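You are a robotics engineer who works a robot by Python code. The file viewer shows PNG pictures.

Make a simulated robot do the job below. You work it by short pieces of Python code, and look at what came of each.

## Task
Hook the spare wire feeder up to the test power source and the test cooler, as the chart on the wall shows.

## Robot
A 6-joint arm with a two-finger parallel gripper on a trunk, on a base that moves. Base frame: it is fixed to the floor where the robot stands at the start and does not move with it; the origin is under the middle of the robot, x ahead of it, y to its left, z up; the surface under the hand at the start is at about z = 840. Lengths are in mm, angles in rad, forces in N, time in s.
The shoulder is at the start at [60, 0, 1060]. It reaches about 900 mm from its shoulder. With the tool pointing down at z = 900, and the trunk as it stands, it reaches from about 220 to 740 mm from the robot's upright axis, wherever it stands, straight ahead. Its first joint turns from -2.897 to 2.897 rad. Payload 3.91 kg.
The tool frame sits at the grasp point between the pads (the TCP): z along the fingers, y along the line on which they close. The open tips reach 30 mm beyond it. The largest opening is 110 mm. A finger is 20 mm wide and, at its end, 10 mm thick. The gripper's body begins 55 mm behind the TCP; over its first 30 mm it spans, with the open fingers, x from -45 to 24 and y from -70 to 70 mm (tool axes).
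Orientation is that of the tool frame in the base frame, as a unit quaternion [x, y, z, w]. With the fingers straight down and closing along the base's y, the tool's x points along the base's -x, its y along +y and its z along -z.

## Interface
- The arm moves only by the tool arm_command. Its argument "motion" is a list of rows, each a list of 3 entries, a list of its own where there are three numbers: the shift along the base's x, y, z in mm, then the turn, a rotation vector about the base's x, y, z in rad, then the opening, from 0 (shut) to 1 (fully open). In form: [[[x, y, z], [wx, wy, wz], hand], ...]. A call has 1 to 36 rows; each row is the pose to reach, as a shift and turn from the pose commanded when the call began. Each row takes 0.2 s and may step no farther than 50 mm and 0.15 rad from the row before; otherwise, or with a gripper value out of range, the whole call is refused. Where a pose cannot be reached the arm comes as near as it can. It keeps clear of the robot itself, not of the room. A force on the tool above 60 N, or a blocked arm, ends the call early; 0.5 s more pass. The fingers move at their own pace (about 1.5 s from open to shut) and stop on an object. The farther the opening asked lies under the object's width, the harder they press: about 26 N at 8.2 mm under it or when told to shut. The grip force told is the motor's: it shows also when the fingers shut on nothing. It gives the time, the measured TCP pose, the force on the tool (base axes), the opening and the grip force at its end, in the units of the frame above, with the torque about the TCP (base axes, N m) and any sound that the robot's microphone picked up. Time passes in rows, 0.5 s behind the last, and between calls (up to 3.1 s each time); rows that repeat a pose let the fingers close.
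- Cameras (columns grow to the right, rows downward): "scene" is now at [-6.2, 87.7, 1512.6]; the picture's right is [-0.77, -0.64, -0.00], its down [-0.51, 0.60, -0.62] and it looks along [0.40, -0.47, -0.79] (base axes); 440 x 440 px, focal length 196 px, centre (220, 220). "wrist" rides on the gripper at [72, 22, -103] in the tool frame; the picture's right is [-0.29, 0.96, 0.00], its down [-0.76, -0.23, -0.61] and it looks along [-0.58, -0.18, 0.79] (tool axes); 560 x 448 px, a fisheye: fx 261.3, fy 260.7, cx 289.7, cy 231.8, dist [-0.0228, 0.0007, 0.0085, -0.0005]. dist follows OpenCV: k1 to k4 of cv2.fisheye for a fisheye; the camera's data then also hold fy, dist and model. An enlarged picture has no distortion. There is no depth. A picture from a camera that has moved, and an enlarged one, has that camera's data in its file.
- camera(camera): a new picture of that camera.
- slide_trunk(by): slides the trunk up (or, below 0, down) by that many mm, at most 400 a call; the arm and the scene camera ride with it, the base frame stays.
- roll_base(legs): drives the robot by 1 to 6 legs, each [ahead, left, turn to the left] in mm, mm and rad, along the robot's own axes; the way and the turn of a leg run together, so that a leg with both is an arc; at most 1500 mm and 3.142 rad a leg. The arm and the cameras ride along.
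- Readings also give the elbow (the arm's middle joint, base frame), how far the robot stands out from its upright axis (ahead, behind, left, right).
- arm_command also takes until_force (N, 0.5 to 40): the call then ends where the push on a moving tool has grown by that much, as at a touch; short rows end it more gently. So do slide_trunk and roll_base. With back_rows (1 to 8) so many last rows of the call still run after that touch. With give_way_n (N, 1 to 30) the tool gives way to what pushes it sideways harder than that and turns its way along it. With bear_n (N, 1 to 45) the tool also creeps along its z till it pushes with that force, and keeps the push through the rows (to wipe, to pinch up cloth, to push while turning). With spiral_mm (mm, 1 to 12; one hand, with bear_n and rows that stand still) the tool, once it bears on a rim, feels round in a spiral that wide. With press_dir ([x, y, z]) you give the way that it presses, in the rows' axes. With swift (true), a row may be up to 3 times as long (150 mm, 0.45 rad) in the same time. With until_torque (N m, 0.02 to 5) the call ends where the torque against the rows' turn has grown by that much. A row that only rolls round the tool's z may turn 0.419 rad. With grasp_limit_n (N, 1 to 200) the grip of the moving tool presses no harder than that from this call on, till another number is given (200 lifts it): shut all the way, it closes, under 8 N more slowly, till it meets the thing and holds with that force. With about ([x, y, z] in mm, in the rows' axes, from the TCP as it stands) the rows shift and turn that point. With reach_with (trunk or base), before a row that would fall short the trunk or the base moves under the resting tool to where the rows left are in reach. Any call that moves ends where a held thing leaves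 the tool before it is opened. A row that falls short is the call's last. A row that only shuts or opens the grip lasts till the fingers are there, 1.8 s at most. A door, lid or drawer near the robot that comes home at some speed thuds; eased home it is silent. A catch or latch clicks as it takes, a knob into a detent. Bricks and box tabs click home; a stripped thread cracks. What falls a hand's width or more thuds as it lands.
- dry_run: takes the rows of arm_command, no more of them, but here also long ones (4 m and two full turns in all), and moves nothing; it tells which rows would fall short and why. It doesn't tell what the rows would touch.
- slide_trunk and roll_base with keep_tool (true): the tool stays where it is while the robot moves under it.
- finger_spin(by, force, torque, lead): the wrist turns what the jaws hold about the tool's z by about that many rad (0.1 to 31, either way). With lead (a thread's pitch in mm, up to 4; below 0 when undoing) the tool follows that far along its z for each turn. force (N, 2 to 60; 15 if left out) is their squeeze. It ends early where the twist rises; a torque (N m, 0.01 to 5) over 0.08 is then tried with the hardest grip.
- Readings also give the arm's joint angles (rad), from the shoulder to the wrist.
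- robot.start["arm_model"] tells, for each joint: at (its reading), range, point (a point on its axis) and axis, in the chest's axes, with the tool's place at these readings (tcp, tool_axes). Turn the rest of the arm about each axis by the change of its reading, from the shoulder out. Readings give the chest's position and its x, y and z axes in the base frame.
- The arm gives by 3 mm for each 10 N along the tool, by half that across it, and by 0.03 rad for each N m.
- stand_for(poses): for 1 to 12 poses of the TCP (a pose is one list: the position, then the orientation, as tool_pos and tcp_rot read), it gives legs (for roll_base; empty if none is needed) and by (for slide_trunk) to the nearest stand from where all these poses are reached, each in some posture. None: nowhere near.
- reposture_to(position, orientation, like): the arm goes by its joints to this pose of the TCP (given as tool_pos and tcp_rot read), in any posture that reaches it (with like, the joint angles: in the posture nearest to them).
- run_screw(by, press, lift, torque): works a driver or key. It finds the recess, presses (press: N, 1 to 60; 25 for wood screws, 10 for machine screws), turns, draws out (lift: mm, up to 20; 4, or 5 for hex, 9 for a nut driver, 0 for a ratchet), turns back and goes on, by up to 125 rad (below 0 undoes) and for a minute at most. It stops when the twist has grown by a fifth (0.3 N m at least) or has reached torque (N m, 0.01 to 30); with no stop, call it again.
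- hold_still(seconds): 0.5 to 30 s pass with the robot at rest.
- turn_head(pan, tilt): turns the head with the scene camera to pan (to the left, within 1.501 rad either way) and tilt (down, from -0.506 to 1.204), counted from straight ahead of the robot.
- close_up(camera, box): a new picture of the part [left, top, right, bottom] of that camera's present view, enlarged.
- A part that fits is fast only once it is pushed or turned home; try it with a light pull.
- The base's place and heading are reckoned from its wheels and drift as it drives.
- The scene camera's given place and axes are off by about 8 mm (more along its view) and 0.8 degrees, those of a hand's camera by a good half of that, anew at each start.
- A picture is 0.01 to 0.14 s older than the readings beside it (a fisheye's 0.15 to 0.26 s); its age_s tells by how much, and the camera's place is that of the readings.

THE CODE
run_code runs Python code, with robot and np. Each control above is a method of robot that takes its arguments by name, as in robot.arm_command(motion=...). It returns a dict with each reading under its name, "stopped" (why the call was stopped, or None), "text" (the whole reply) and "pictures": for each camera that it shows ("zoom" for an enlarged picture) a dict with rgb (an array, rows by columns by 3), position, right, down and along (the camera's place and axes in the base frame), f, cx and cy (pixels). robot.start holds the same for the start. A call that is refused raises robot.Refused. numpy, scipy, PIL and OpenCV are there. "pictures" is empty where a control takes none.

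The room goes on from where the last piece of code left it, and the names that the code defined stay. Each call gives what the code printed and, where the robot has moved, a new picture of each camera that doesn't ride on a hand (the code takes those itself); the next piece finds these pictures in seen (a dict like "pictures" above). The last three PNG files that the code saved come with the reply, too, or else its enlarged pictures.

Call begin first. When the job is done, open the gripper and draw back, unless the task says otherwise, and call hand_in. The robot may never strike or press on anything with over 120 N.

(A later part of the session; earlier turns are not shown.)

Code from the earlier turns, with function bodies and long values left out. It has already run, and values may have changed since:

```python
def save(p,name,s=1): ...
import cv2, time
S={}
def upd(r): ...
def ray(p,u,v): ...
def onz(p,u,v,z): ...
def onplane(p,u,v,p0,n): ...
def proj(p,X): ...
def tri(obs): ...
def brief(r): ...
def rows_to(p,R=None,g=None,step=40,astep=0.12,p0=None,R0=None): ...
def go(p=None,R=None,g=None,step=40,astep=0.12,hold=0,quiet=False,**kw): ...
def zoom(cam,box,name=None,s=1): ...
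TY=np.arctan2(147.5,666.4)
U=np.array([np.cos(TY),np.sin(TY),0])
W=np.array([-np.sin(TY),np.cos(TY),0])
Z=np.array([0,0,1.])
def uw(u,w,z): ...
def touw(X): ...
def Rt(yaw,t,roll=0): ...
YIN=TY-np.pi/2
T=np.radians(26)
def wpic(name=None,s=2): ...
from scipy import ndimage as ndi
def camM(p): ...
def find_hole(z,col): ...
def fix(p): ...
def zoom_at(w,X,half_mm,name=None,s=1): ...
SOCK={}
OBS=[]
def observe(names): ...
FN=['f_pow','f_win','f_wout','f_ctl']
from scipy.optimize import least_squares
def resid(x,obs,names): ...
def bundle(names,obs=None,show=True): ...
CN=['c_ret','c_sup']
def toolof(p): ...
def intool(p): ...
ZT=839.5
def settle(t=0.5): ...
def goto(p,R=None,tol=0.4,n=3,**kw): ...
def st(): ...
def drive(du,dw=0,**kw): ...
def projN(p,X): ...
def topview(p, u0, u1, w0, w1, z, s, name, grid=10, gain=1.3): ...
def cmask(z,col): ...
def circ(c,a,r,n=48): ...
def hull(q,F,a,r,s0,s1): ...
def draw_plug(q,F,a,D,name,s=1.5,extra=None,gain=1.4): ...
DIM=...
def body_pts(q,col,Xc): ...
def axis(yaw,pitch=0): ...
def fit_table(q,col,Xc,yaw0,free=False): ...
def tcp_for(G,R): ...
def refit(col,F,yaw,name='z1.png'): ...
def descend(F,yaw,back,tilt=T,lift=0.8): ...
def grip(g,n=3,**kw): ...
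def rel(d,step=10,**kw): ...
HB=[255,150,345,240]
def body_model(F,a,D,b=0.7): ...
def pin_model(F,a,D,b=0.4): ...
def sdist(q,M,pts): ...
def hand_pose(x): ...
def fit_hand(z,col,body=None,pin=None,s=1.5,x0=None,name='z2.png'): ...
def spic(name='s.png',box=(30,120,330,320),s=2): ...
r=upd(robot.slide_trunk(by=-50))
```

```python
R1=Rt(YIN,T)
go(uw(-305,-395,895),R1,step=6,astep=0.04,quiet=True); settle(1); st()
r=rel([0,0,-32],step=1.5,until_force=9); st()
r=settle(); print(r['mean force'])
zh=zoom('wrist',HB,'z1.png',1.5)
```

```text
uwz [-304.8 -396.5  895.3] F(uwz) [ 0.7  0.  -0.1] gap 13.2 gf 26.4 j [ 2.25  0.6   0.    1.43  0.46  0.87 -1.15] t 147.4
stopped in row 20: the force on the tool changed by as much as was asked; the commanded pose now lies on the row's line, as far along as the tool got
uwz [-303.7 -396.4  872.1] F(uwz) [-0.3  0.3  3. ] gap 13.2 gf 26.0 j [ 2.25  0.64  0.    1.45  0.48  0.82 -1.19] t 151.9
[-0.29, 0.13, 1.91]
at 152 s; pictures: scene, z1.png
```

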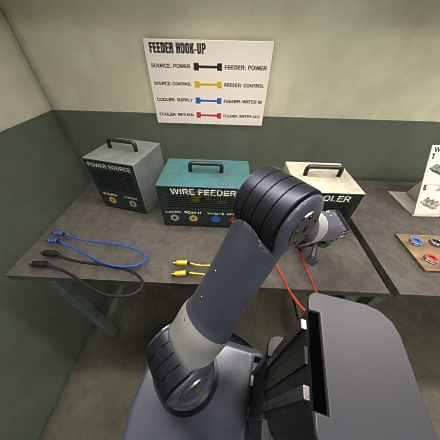

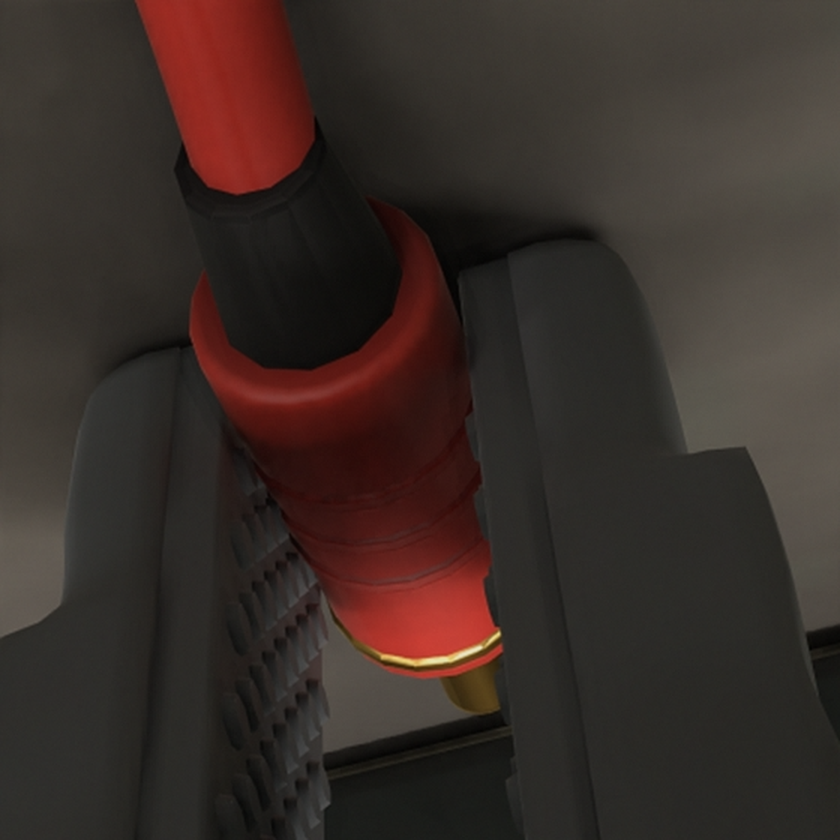

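```python
def reloc(names,poses,R=None,ref=None):
    k=len(OBS)
    for p in poses:
        go(p,R,step=8,astep=0.04,quiet=True,hold=1); settle(); print(observe(names),end=' ')
    new=OBS[k:]
    for n in names:
        o=[(fix(x['z']),*x['uv']) for x in new if x['n']==n]
        if len(o)>=2:
            X,e=tri(o); print('\n',n,touw(X),'was',touw(SOCK[n]['X']),e)
    return new
new=reloc(CN,[uw(-305,-390,915),uw(-275,-385,918),uw(-350,-385,925)],R1)
zh=zoom('wrist',HB,'z1.png',1.5)
```

```text
['c_sup'] ['c_sup'] ['c_ret'] 
 c_sup [-394.381 -435.939  901.46 ] was [-411.065 -456.99   891.077] [0.15, 0.15]
at 159 s; pictures: scene, z1.png
```

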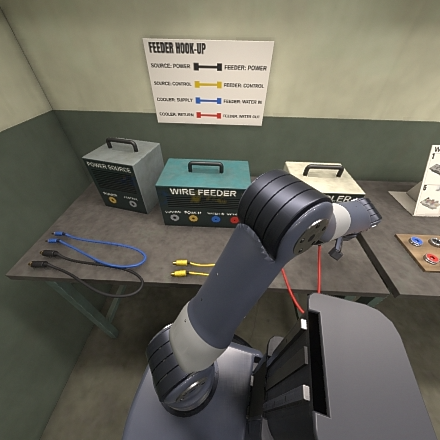

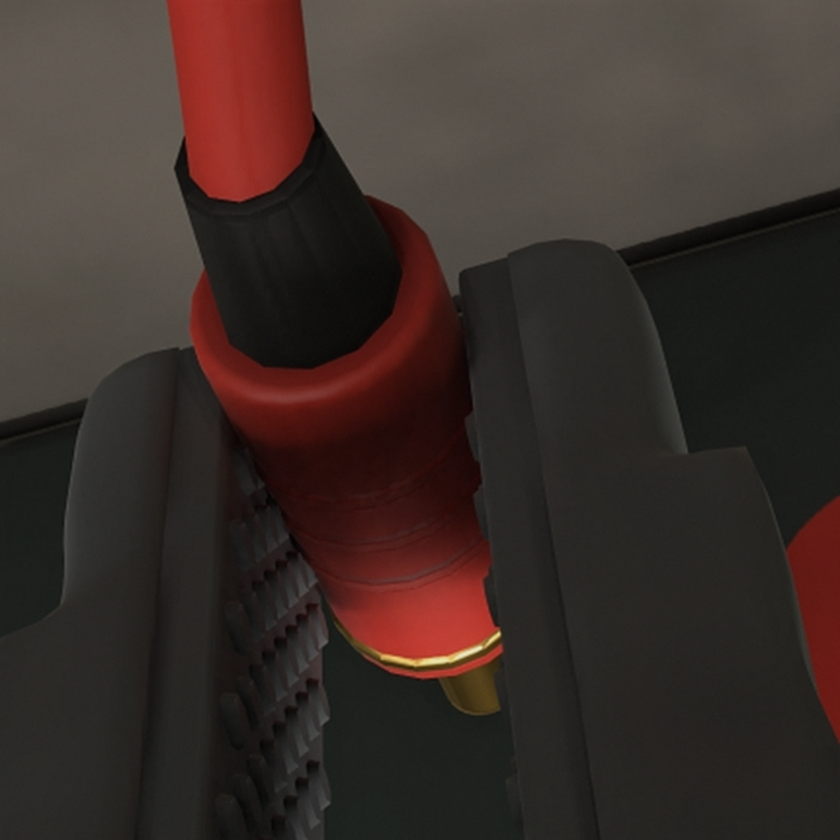

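```python
for n in SOCK: SOCK[n]['n']=W.copy()
for n in FN+CN:
    rr=[]
    for o in OBS[:47]:
        if o['n']==n:
            q=fix(o['z']); P=np.array([onplane(q,u,v,SOCK[n]['X'],W) for u,v in o['b']['c'][::8]]); rr.append(np.median(np.linalg.norm(P-P.mean(0),axis=1)))
    SOCK[n]['Rr']=np.median(rr); print(n,np.round(rr,2))
def ringpos(o):
    q=fix(o['z']); s=SOCK[o['n']]; d=ray(q,*o['uv']); X=q['position']+d*200
    P=np.array([onplane(q,u,v,X,s['n']) for u,v in o['b']['c'][::4]]); r=np.median(np.linalg.norm(P-X,axis=1))
    return q['position']+d*200*s['Rr']/r
for o in new:
    print(o['n'],touw(ringpos(o)),touw(onz(fix(o['z']),*o['uv'],SOCK[o['n']]['X'][2])),touw(o['p']),touw(toolof(o['z'])[0]),o['b']['fill'])
save(new[0]['z'],'z1.png');save(new[1]['z'],'z2.png');save(new[2]['z'],'z3.png')
```

```text
f_pow [17.24 17.16 17.06 17.17 18.13 17.2  17.1  17.41 16.47]
f_win [17.26 17.16 17.14 17.25 17.21 16.79 17.13 17.29 17.08 17.08 17.39 17.23]
f_wout [17.09 17.1  17.16 16.7  17.08 17.05 16.96 17.28 17.55]
f_ctl [17.25 17.09 17.21 17.12 17.28 17.16]
c_ret [17.   17.04 16.92 17.05 17.01 17.07]
c_sup [17.07 17.11 16.99 17.11 17.06]
c_sup [-409.926 -458.815  890.742] [-409.446 -458.11   891.077] [-304.87  -390.851  913.6  ] [-305.332 -391.941  913.736] 1.0075475481200202
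c_sup [-411.782 -457.231  891.196] [-411.987 -457.482  891.077] [-276.902 -385.263  917.5  ] [-278.118 -384.27   918.028] 1.0079708550201767
c_ret [-312.043 -459.653  889.748] [-312.263 -457.588  890.822] [-348.36  -384.195  925.5  ] [-349.62  -384.881  924.867] 0.9974371061797619
at 159 s; pictures: z1.png, z2.png, z3.png
```

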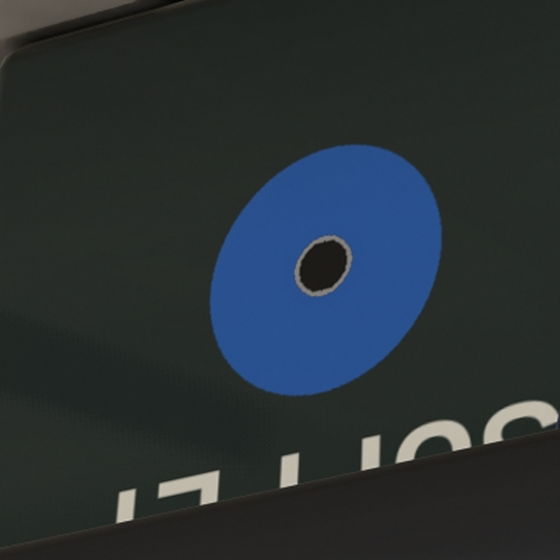

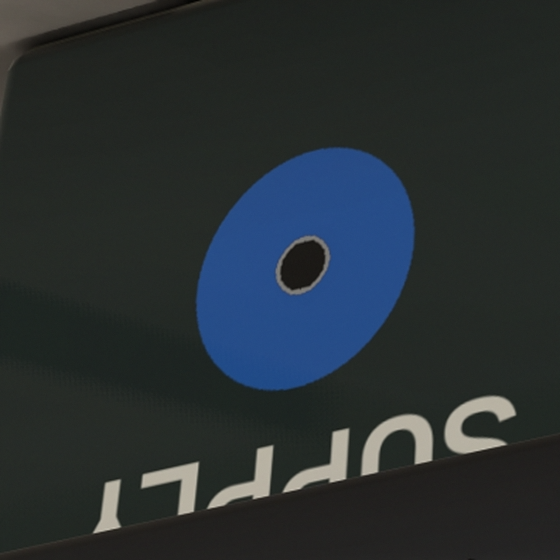

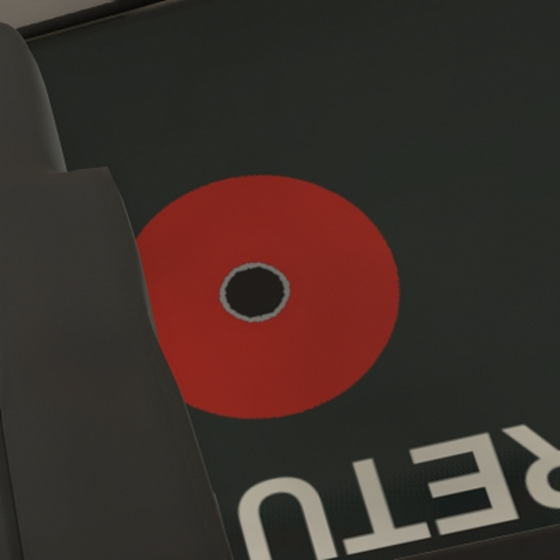

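```python
HR=fit_hand(zh,'red',body=[(191,315),(195,292),(205,365),(280,510),(335,622),(380,668),(425,678),(480,665),(400,210),(425,235),(455,310),(375,197)],pin=[(480,715),(455,707),(445,690),(498,711)],name='z1.png')
SOCK['c_ret']['X']=uw(-312,-458,890.5)
def ins_pose(n,H,standoff,dpitch=0):
    s=SOCK[n]; f=-s['n']; yaw=np.arctan2(f[1],f[0]); R=Rt(yaw,H['x'][2]+dpitch)
    tip=H['F']+H['a']*DIM[H['col']]['pl']
    return s['X']+s['n']*standoff-R.apply(tip),R
def ringmask(z,col):
    im=ndi.gaussian_filter(np.asarray(z['rgb']).astype(float),(1,1,0)); R_,G_,B_=im[...,0],im[...,1],im[...,2]
    if col=='blue': return (B_>1.5*R_+5)&(B_>1.25*G_)&(B_>35)
    if col=='red': return (R_>1.8*G_)&(R_>1.8*B_)&(R_>35)
    if col=='gold': return (R_>1.5*B_+5)&(G_>1.3*B_)&(R_>45)&(R_<1.6*G_)
def ring_fit(z,n,X0,pts=None,s=1.5):
    # in tool frame
    so=SOCK[n]; q=intool(z); tp,tR=toolof(z); nt=tR.inv().apply(so['n']); x=np.array(X0,float)
    if pts is None:
        m=ringmask(z,so['col']); cs,_=cv2.findContours(m.astype(np.uint8),cv2.RETR_LIST,cv2.CHAIN_APPROX_NONE)
        P=np.concatenate([c[:,0,:] for c in cs if len(c)>30])[::2].astype(float)
    else: P=(np.array(pts,float)+0.5)/s-0.5
    Dd=np.array([ray(q,u,v) for u,v in P]); o=q['position']
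    def rad(x): return np.linalg.norm(o+Dd*(((x-o)@nt)/(Dd@nt))[:,None]-x,axis=1)
    def f(x):
        r=rad(x); e1=r-so['Rr']; e2=r-so['Ri']; return np.where(abs(e1)<abs(e2),e1,e2)
    e1=np.cross(nt,[0,1,0]); e1/=np.linalg.norm(e1); e2=np.cross(nt,e1)
    g=[x+a*e1+b*e2 for a in np.arange(-4,4.1,.4) for b in np.arange(-4,4.1,.4)]
    x=max(g,key=lambda y:np.exp(-(f(y)/0.35)**2).sum()); x00=np.array(X0,float)
    for sc in (0.3,0.12):
        x=least_squares(lambda y:np.r_[sc*np.sqrt(1-np.exp(-(f(y)/sc)**2)+1e-12)*np.sign(f(y)),(y-x00)@nt*0.05],x).x
    print('ring inliers',(abs(f(x))<0.2).sum(),'of',len(P))
    return x,nt
for n in FN+CN:
    rr=[]
    for o in OBS[:47]:
        if o['n']==n: rr.append(SOCK[n]['Rr']*np.sqrt(o['b']['hn']/(o['b']['hn']+o['b']['n'])))
    SOCK[n]['Ri']=np.median(rr); SOCK[n]['Rr']=17.1; print(n,SOCK[n]['Ri'])
HB2=[245,150,355,260]
def look(n,H,name='z2.png',z=None,pts=None):
    z=zoom('wrist',HB2) if z is None else z; tp,tR=toolof(z); so=SOCK[n]
    x,nt=ring_fit(z,n,tR.inv().apply(so['X']-tp),pts); tip=H['F']+H['a']*DIM[H['col']]['pl']
    d=tR.apply(x-tip); side=np.cross(Z,so['n'])*-1
    print('hole-tip: side(+u) %.2f  up %.2f  standoff %.2f'%(d@side,d[2],-d@so['n']),' hole at',touw(tp+tR.apply(x)))
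    draw_plug(intool(z),H['F'],H['a'],DIM[H['col']],name,extra=[circ(x,nt,so['Rr']),circ(x,nt,so['Ri'])])
    S['z']=z; return d
P,R=ins_pose('c_ret',HR,30); go(P,R,step=8,astep=0.04,quiet=True)
P,R=ins_pose('c_ret',HR,13); goto(P,R,step=4,tol=0.8,n=2); settle(); st()
d=look('c_ret',HR)
```

```text
centre [ 0.828 -0.266 25.581] pitch 21.5 yaw 0.6 front [-14.52   -0.083  31.635] tip [-26.613   0.061  36.404] rms 0.65
f_pow 5.64625128154418
f_win 4.161352554264251
f_wout 4.168382899377058
f_ctl 6.554172639980349
c_ret 4.170679540502232
c_sup 4.134430121659226
uwz [-309.9 -407.6  914.7] F(uwz) [-0.1  0.6 -0.7] gap 13.2 gf 26.0 j [ 2.22  0.62  0.    1.32  0.34  0.98 -1.03] t 164.8
ring inliers 103 of 881
hole-tip: side(+u) 0.54  up -0.19  standoff 12.35  hole at [-311.679 -458.731  891.099]
at 165 s; pictures: scene, z1.png, z2.png
```

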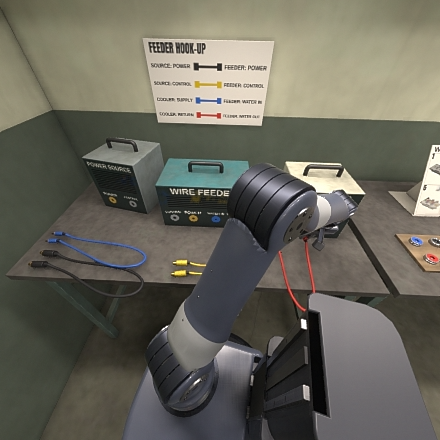

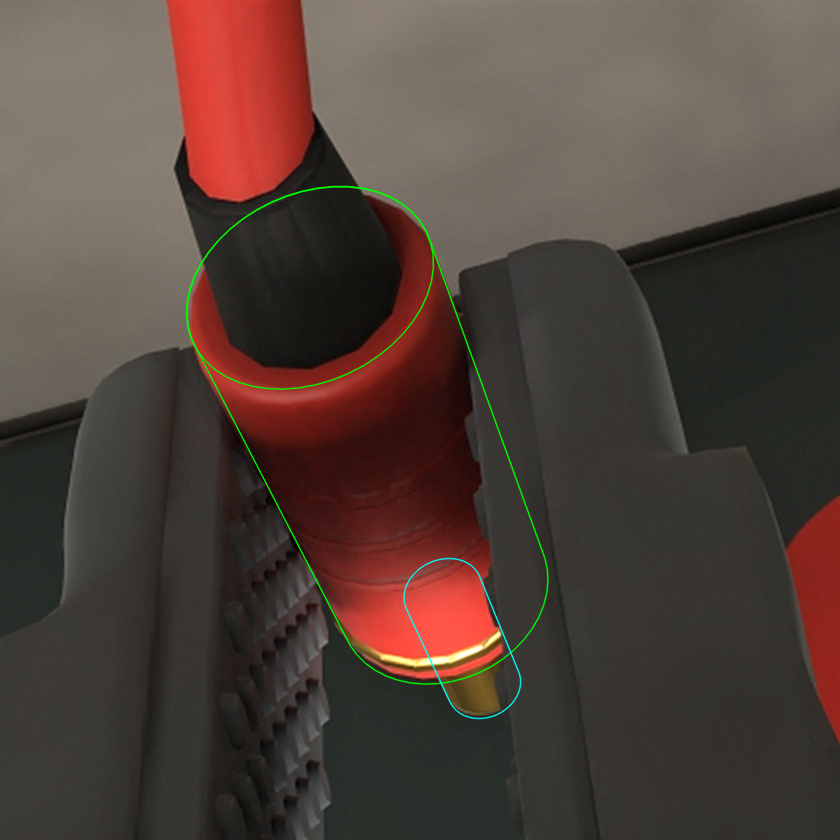

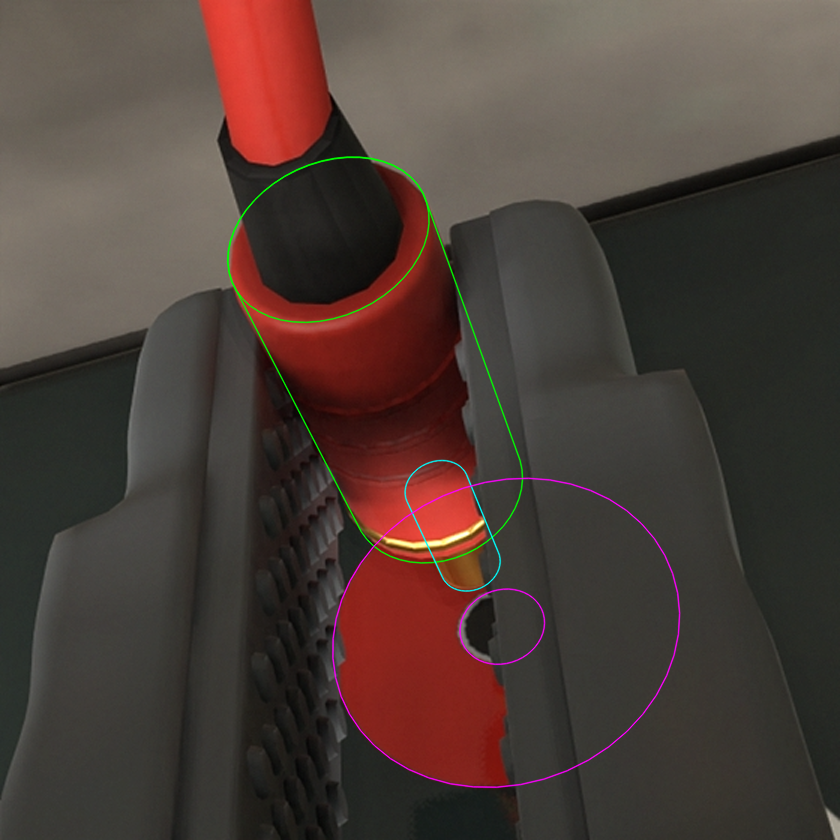

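```python
SOCK['c_ret']['X']=uw(-311.7,-458.7,891.0)
P,R=ins_pose('c_ret',HR,12,np.radians(2)); goto(P,R,step=4,tol=0.8,n=1); settle(); st()
d=look('c_ret',HR,'z1.png')
def push(n,d,extra,force,step=1.0):
    nn=SOCK[n]['n']; lat=d-nn*(d@nn); so=-d@nn; p0=S['p'].copy()
    rows=[]; pre=max(so-3,0)
    for f in (0.5,1.0,1.0): rows.append([(lat*min(1,f*2)-nn*pre*f).tolist(),[0,0,0],S['g']])
    k=int(np.ceil((so-pre+extra)/step))
    for i in range(1,k+1): rows.append([(lat-nn*(pre+(so-pre+extra)*i/k)).tolist(),[0,0,0],S['g']])
    r=upd(robot.arm_command(motion=rows,until_force=force)); S['face']=p0+d
    print([l for l in r['text'].split('\n') if any(w in l.lower() for w in ('sound','click','stopped','heard'))]); st(); print('pin depth',depth(n)); return r
def depth(n): 
    e=S['p']-S['face']; nn=SOCK[n]['n']; return np.array([-e@nn,e@np.cross(nn,Z),e[2]]).round(2)
r=push('c_ret',d,14,8)
print(r['text'])
z=zoom('wrist',HB2,'z2.png',1.5)
```

```text
uwz [-312.1 -408.9  914.6] F(uwz) [-0.1 -0.2 -0.3] gap 13.2 gf 25.7 j [ 2.23  0.61  0.    1.34  0.38  0.95 -1.06] t 167.0
ring inliers 90 of 848
hole-tip: side(+u) 0.75  up -0.95  standoff 10.31  hole at [-310.319 -458.629  890.466]
["stopped in row 20: the force on the tool changed by as much as was asked; the commanded pose now lies on the row's line, as far along as the tool got"]
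uwz [-311.2 -428.2  914. ] F(uwz) [-0.6  1.4  1.3] gap 13.2 gf 26.0 j [ 2.2   0.64  0.    1.28  0.37  0.96 -1.02] t 171.6
pin depth [8.95 0.21 0.35]
clock: 171.6
tool_pos: [-211.3, -485.3, 914.0]
tcp_rot: [0.611, 0.765, -0.127, 0.158]
contact_force: [-0.9, 1.2, 1.3]
torque: [-0.07, -0.01, -0.01]
finger_gap: 13.2
grasp_force: 26.0
joint angles: [2.197, 0.644, 0.0, 1.285, 0.37, 0.963, -1.023]
elbow: [-48.7, -156.7, 1247.4]
joints allow a turn about the tool's z of: [4.014, -1.92]
trunk travel left (down, up): [-379.0, 211.0]
robot x, y, heading: [4.3, -4.3, 0.003]
stands out: [296.0, 296.0, 296.0, 508.0]
chest position: [2.9, -1.7, 939.1]
chest axes: [[1.0, 0.002, 0.001], [-0.002, 1.0, 0.0005], [-0.001, -0.0005, 1.0]]
head pan, tilt: [-1.299, 0.75]
stopped in row 20: the force on the tool changed by as much as was asked; the commanded pose now lies on the row's line, as far along as the tool got
at 172 s; pictures: scene, z1.png, z2.png
```

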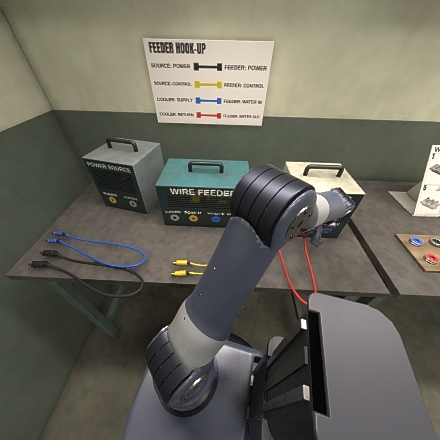

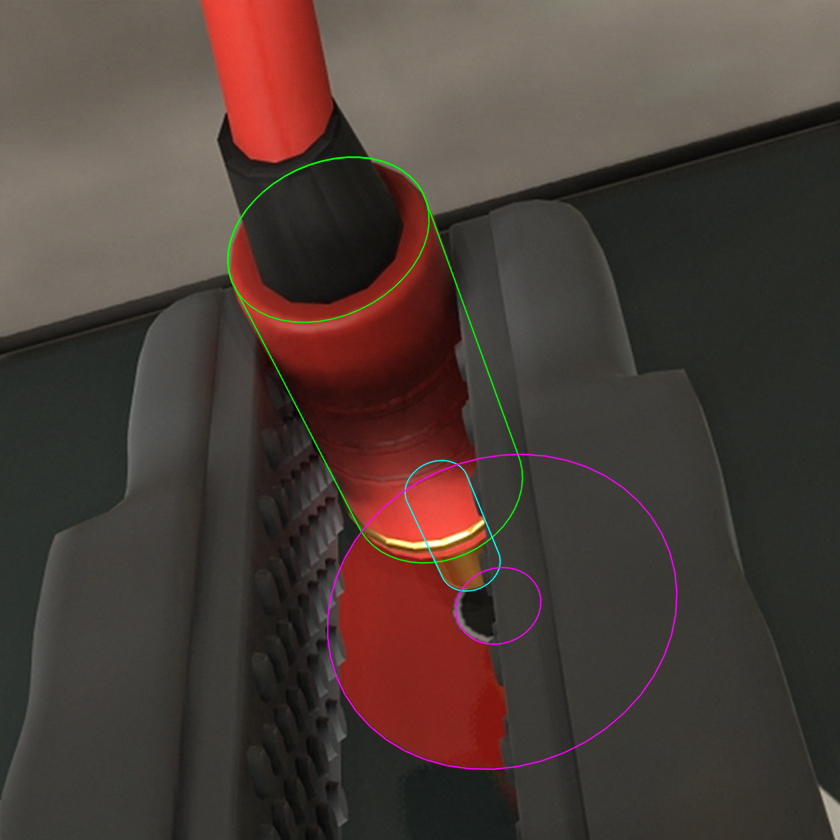

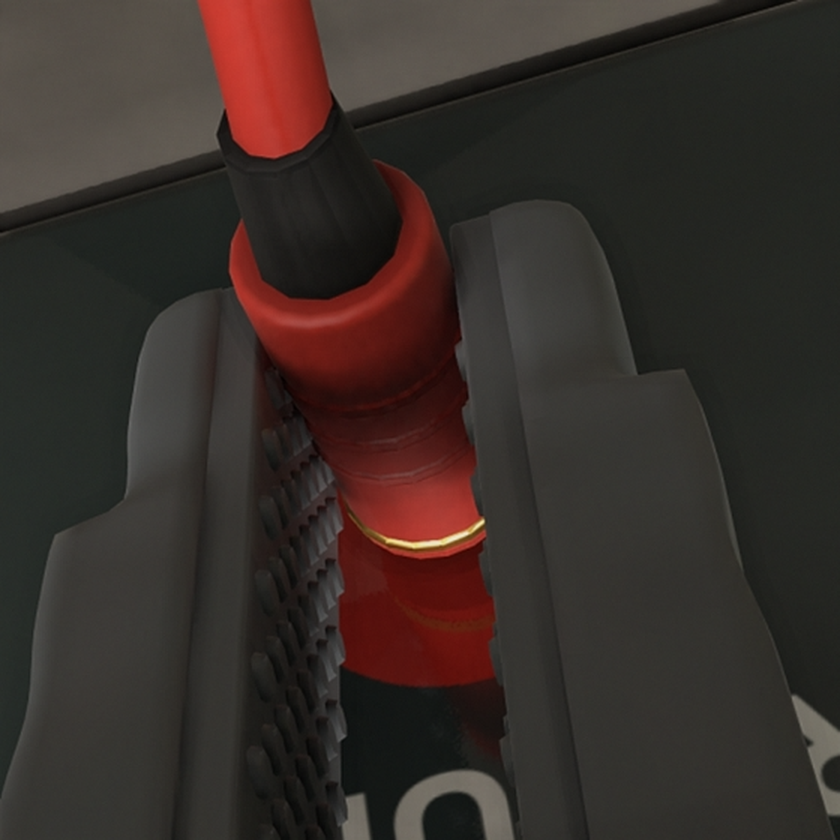

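```python
def shove(n,dist,force,step=0.7):
    nn=SOCK[n]['n']; k=int(np.ceil(abs(dist)/step))
    r=upd(robot.arm_command(motion=[[(-nn*dist*i/k).tolist(),[0,0,0],S['g']] for i in range(1,k+1)]+[[(-nn*dist).tolist(),[0,0,0],S['g']]]*2,until_force=force))
    std=('clock','tool_pos','tcp_rot','contact_force','torque','finger_gap','grasp_force','joint','elbow','trunk','robot x','stands','chest','head')
    print([l for l in r['text'].split('\n') if not l.startswith(std)]); st(); print('pin depth',depth(n)); return r
r=shove('c_ret',9,20)
z=zoom('wrist',HB2,'z2.png',1.5)
```

```text
['mean force: [-2.48, 11.56, 0.29]', 'heard: snap']
uwz [-310.4 -433.3  912.9] F(uwz) [-0.8 11.6  0.4] gap 13.6 gf 25.6 j [ 2.19  0.65  0.    1.27  0.36  0.97 -1.  ] t 174.7
pin depth [14.05  1.03 -0.75]
at 175 s; pictures: scene, z2.png
```

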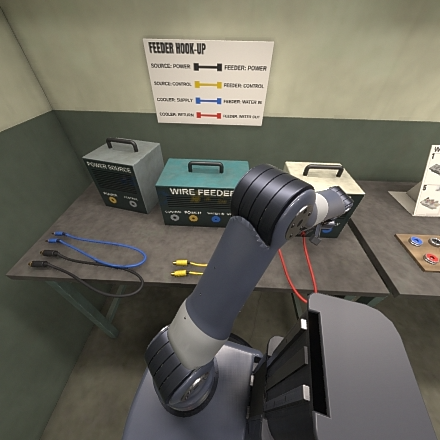

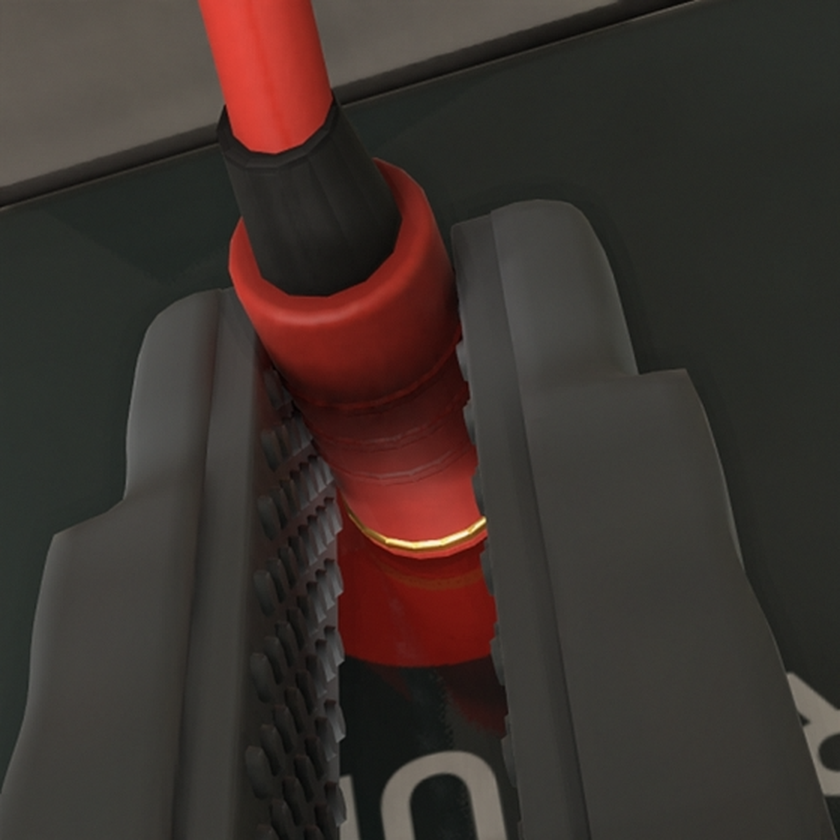

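```python
def tug(n,maxF=4.0):
    nn=SOCK[n]['n']
    for i in range(12):
        F=np.array(S['r'].get('mean force',S['r']['contact_force']))@nn
        if F<-maxF or depth(n)[0]<S['d0']-3.5: break
        dd=1.5 if F>5 else 0.6
        r=upd(robot.arm_command(motion=[[(nn*dd).tolist(),[0,0,0],S['g']]]*3)); print(round(np.array(r.get('mean force',r['contact_force']))@nn,1),depth(n)[0],r.get('heard',''),end=' | ')
    print()
S['d0']=depth('c_ret')[0]
tug('c_ret')
```

```text
8.4 13.85  | 5.9 13.85  | 1.2 13.75  | 0.8 13.75  | -1.9 13.75  | -2.3 13.73  | -4.6 13.73  |
at 180 s; pictures: scene
```

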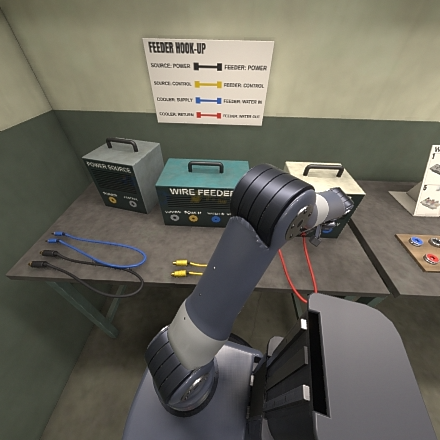

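```python
def release(n,g):
    rel(-SOCK[n]['n']*1.5); grip(g,4)
    rel(Z*55+SOCK[n]['n']*25,step=12); st()
release('c_ret',0.3)
go(uw(-215,-365,975),Rt(YIN,np.radians(12)),step=25,hold=2,quiet=True); settle()
w8=wpic('w.png')
z=zoom_at(w8,SOCK['c_ret']['X']+W*15,45,'z1.png',1.5)
```

```text
uwz [-310.1 -431.9  913.2] F(uwz) [0.4 0.8 0.5] gap 32.6 gf 0.2 j [ 2.19  0.65  0.    1.28  0.37  0.96 -1.02] t 181.4
uwz [-311.5 -406.3  968.2] F(uwz) [-0.2 -0.5  0.6] gap 32.6 gf 0.0 j [ 2.23  0.55  0.    1.26  0.36  1.08 -1.01] t 183.0
at 185 s; pictures: scene, w.png, z1.png
```

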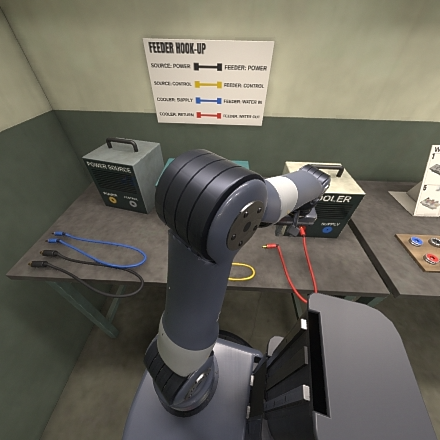

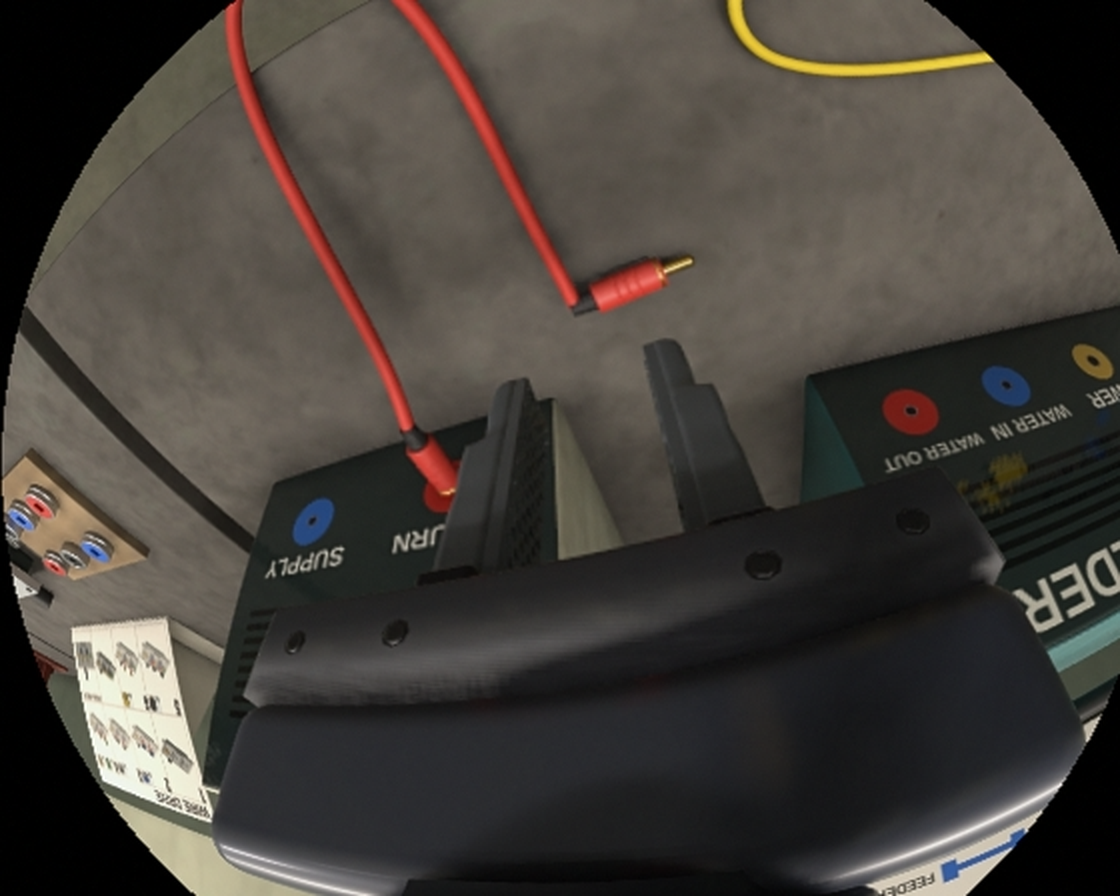

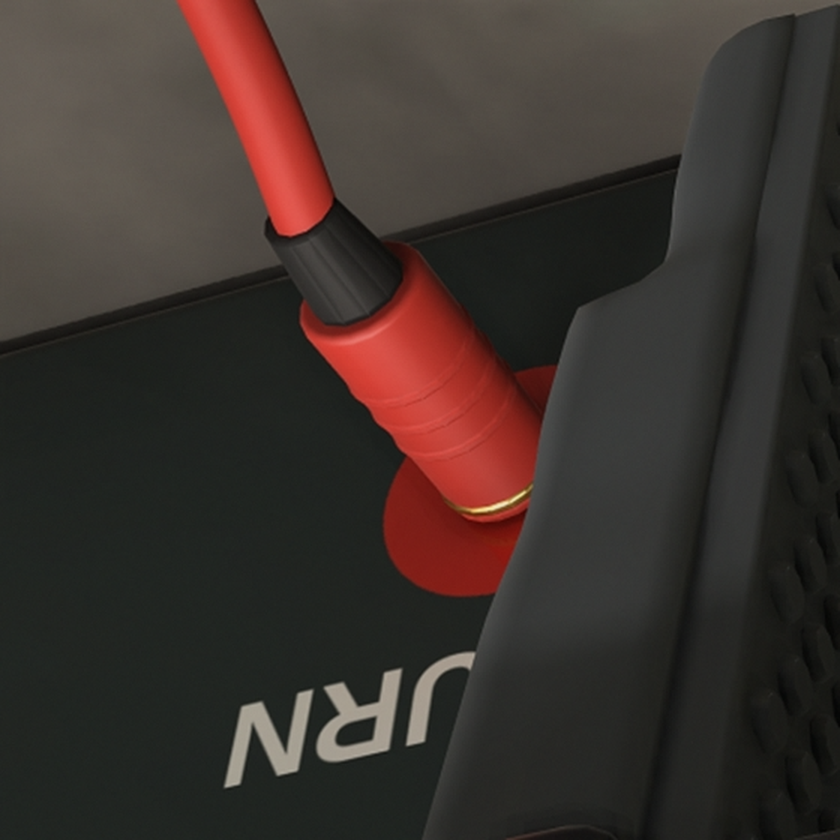

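```python
X=onz(fix(w8),630/2,285/2,ZT+7.5); print(touw(X))
q=fix(zoom_at(w8,X,40)); F3,y3=fit_table(q,'red',X,TY+0.1); draw_plug(q,F3,axis(y3),DIM['red'],'z1.png',1.2)
zs=zoom('scene',[270,160,350,240],'z2.png',2)
q=fix(w8)
print('cooler corner',touw(onz(q,553/2,399/2,ZT)),'feeder corner',touw(onz(q,808/2,375/2,ZT)))
```

```text
[-195.662 -398.62   847.   ]
red front [-179.589 -395.728  847.   ] yaw 9.1 [] rms 4.09
cooler corner [-254.372 -461.567  839.5  ] feeder corner [-103.591 -491.366  839.5  ]
at 185 s; pictures: z1.png, z2.png
```

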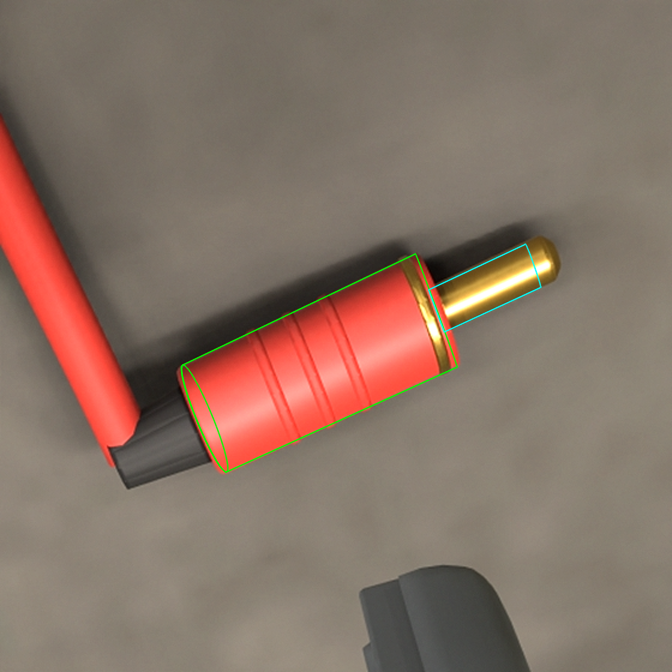

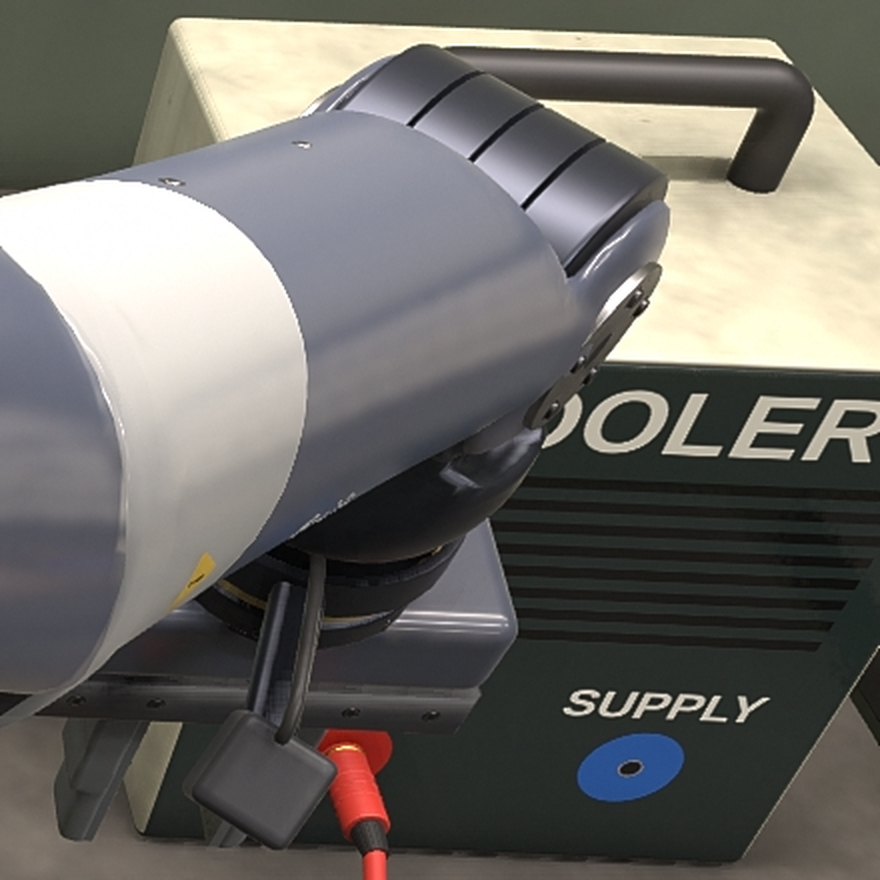

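```python
C=F3-axis(y3)*16.5; yh=TY-np.radians(22); Fh=C+axis(yh)*16.5
Rg=Rt(yh,T); P=tcp_for(C-axis(yh)*1.5,Rg)
print(touw(P)); print(robot.dry_run(motion=rows_to(P,Rg))['text'])
go(P+Z*90+W*25,Rg,g=0.42,step=20,quiet=True)
r=go(P+Z*40,Rg,step=5,until_force=6,quiet=True); st()
w=wpic('w.png')
```

```text
[-208.246 -393.346  871.267]
every row is in reach
uwz [-210.4 -392.7  911.8] F(uwz) [-0.3  0.1  0.7] gap 46.8 gf 0.1 j [ 2.15  0.64  0.    1.31  0.41  1.4  -2.09] t 190.7
at 191 s; pictures: scene, w.png
```

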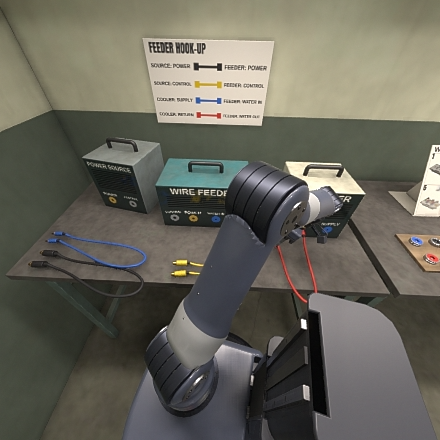

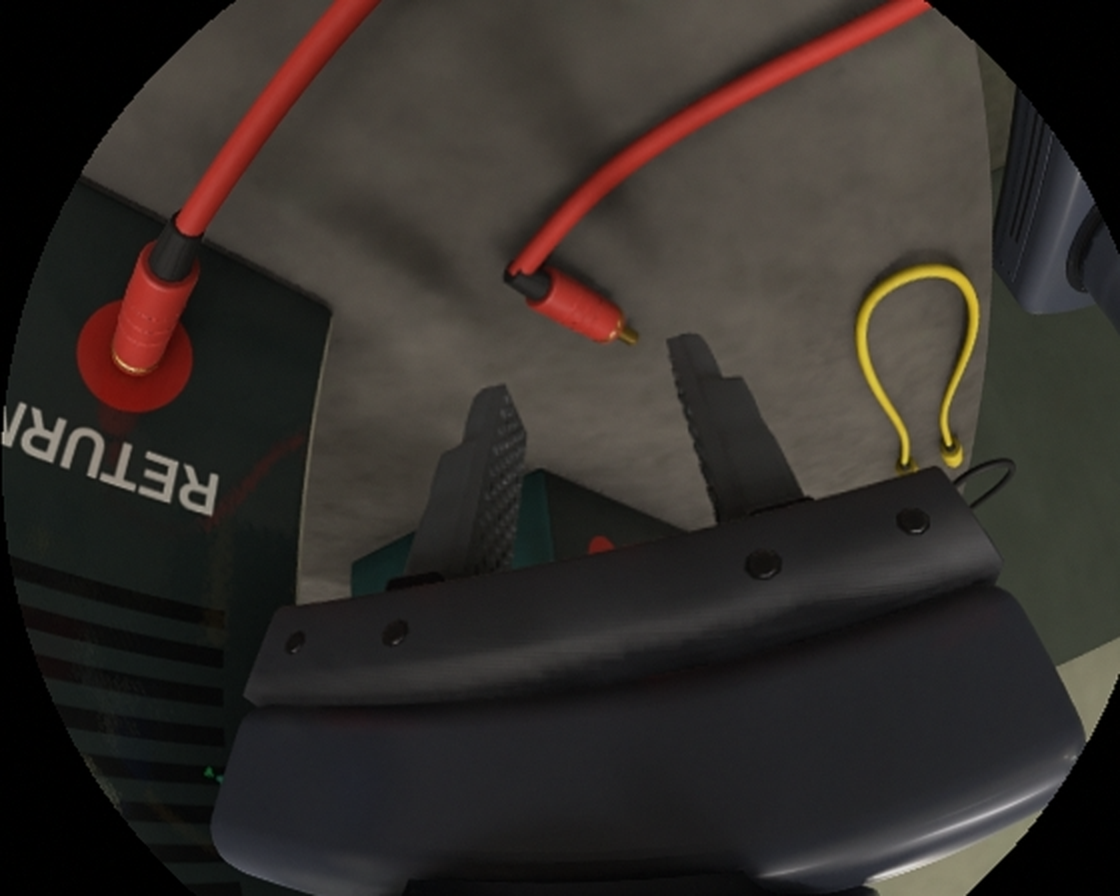

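```python
r=descend(Fh,yh,17)
w=wpic('w.png')
def close_slow(g0,g1,n=10):
    r=upd(robot.arm_command(motion=[[[0,0,0],[0,0,0],float(g)] for g in np.linspace(g0,g1,n+1)[1:]])); S['g']=g1
close_slow(0.42,0.1); grip(0.0)
zh=zoom('wrist',HB,'z1.png',1.5)
```

```text
{'stopped': "stopped in row 13: the force on the tool changed by as much as was asked; the commanded pose now lies on the row's line, as far along as the tool got", 'clock': 197.3, 'tool_pos': [-116.5, -428.3, 871.0], 'tcp_rot': [0.078, 0.971, -0.017, 0.224], 'contact_force': [-0.2, -0.1, 2.1], 'torque': [0.05, -0.01, -0.02], 'finger_gap': 46.7, 'grasp_force': 0.1, 'joint angles': [2.149, 0.695, 0.0, 1.36, 0.428, 1.309, -2.147]}
uwz [-206.3 -393.   871. ] F(uwz) [-0.2 -0.1  2.1] gap 46.7 gf 0.1 j [ 2.15  0.7   0.    1.36  0.43  1.31 -2.15] t 197.3
touch offset 0.23256074992252707
uwz [-207.3 -393.9  872.2] F(uwz) [-0.9  0.3 -0.3] gap 46.6 gf 0.2 j [ 2.15  0.7   0.    1.36  0.43  1.31 -2.14] t 198.3
lateral err [-0.684 -0.172 -1.26 ]
uwz [-206.7 -394.3  872.4] F(uwz) [-0.1 -0.1  1.2] gap 13.5 gf 26.0 j [ 2.15  0.7   0.    1.36  0.43  1.31 -2.14] t 201.9
at 202 s; pictures: scene, w.png, z1.png
```

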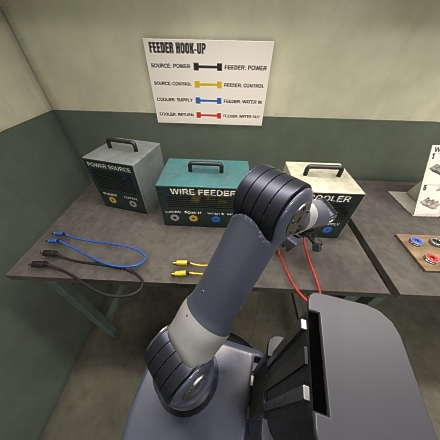

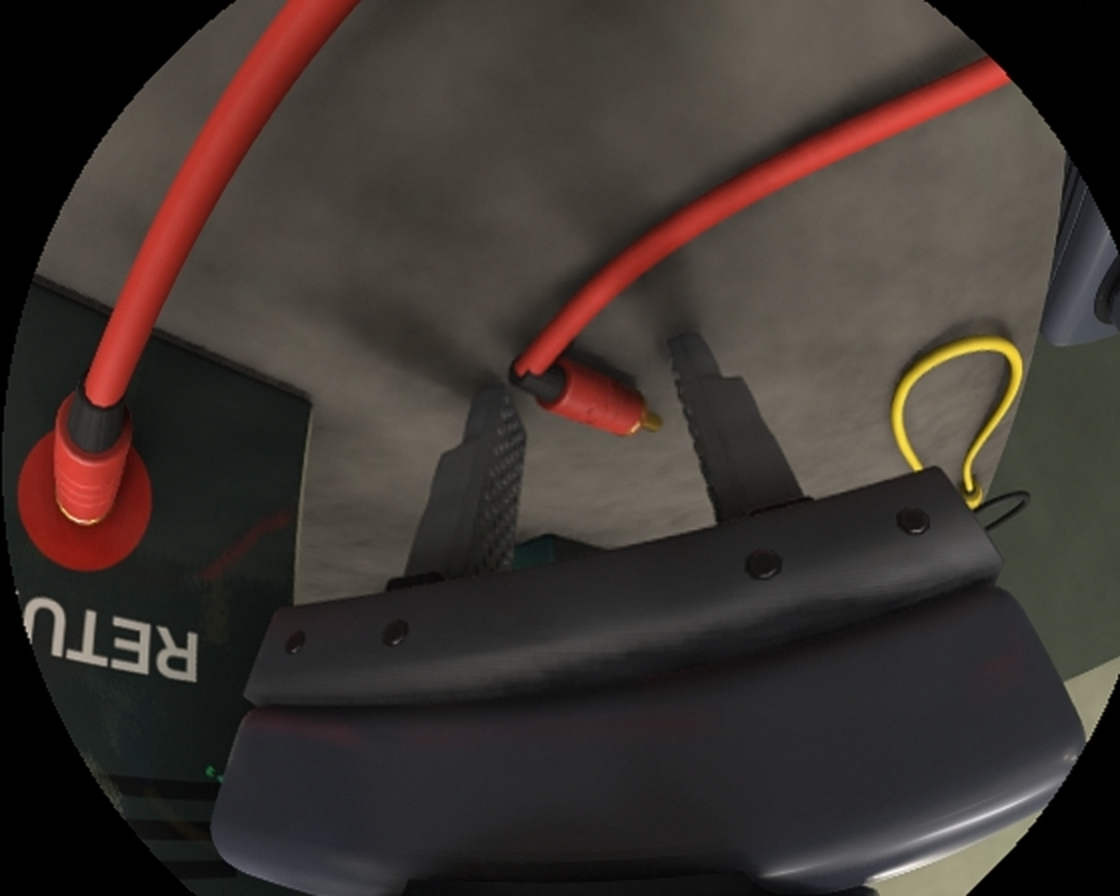

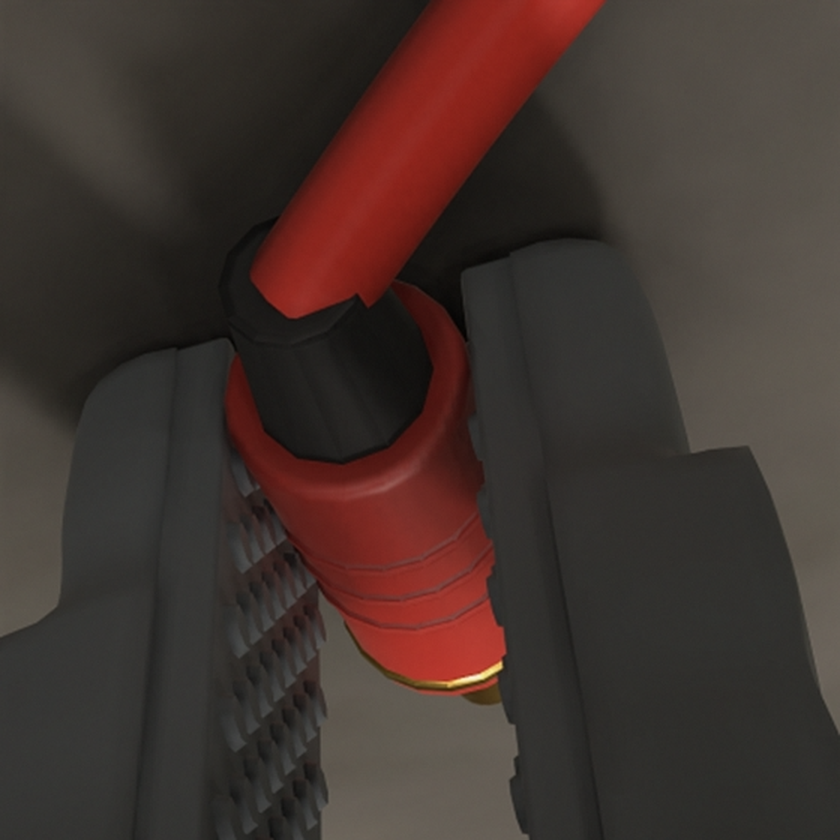

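```python
DIM['red'].update(pl=15.5,pb=1.3); DIM['blue'].update(DIM['red'])
def pin_model(F,a,D):
    b=D.get('pb',0.8); return np.r_[circ(F,a,D['pr']),circ(F+a*(D['pl']-b),a,D['pr']),circ(F+a*D['pl'],a,D['pr']-b)]
go(S['p']+Z*25+W*5+U*10,step=5,quiet=True)
go(uw(-140,-385,915),Rt(TY-1.0,T),step=5,astep=0.04,quiet=True)
go(uw(-100,-405,918),Rt(YIN,T),step=5,astep=0.04,quiet=True); settle(1.5); st()
k=len(OBS); print(observe(['f_wout','f_win']))
for o in OBS[k:]: print(o['n'],touw(ringpos(o)),touw(SOCK[o['n']]['X']))
zh=zoom('wrist',HB,'z1.png',1.5); w=wpic('w.png')
```

```text
uwz [-101.4 -404.1  919. ] F(uwz) [ 0.3  1.1 -0.6] gap 13.5 gf 26.0 j [ 1.85  0.26  0.    1.84  0.35  0.65 -0.74] t 212.8
['f_wout', 'f_win']
f_wout [ -57.63  -488.526  890.747] [ -57.561 -489.019  890.399]
f_win [  17.311 -487.985  890.694] [  17.221 -488.412  890.461]
at 213 s; pictures: scene, z1.png, w.png
```

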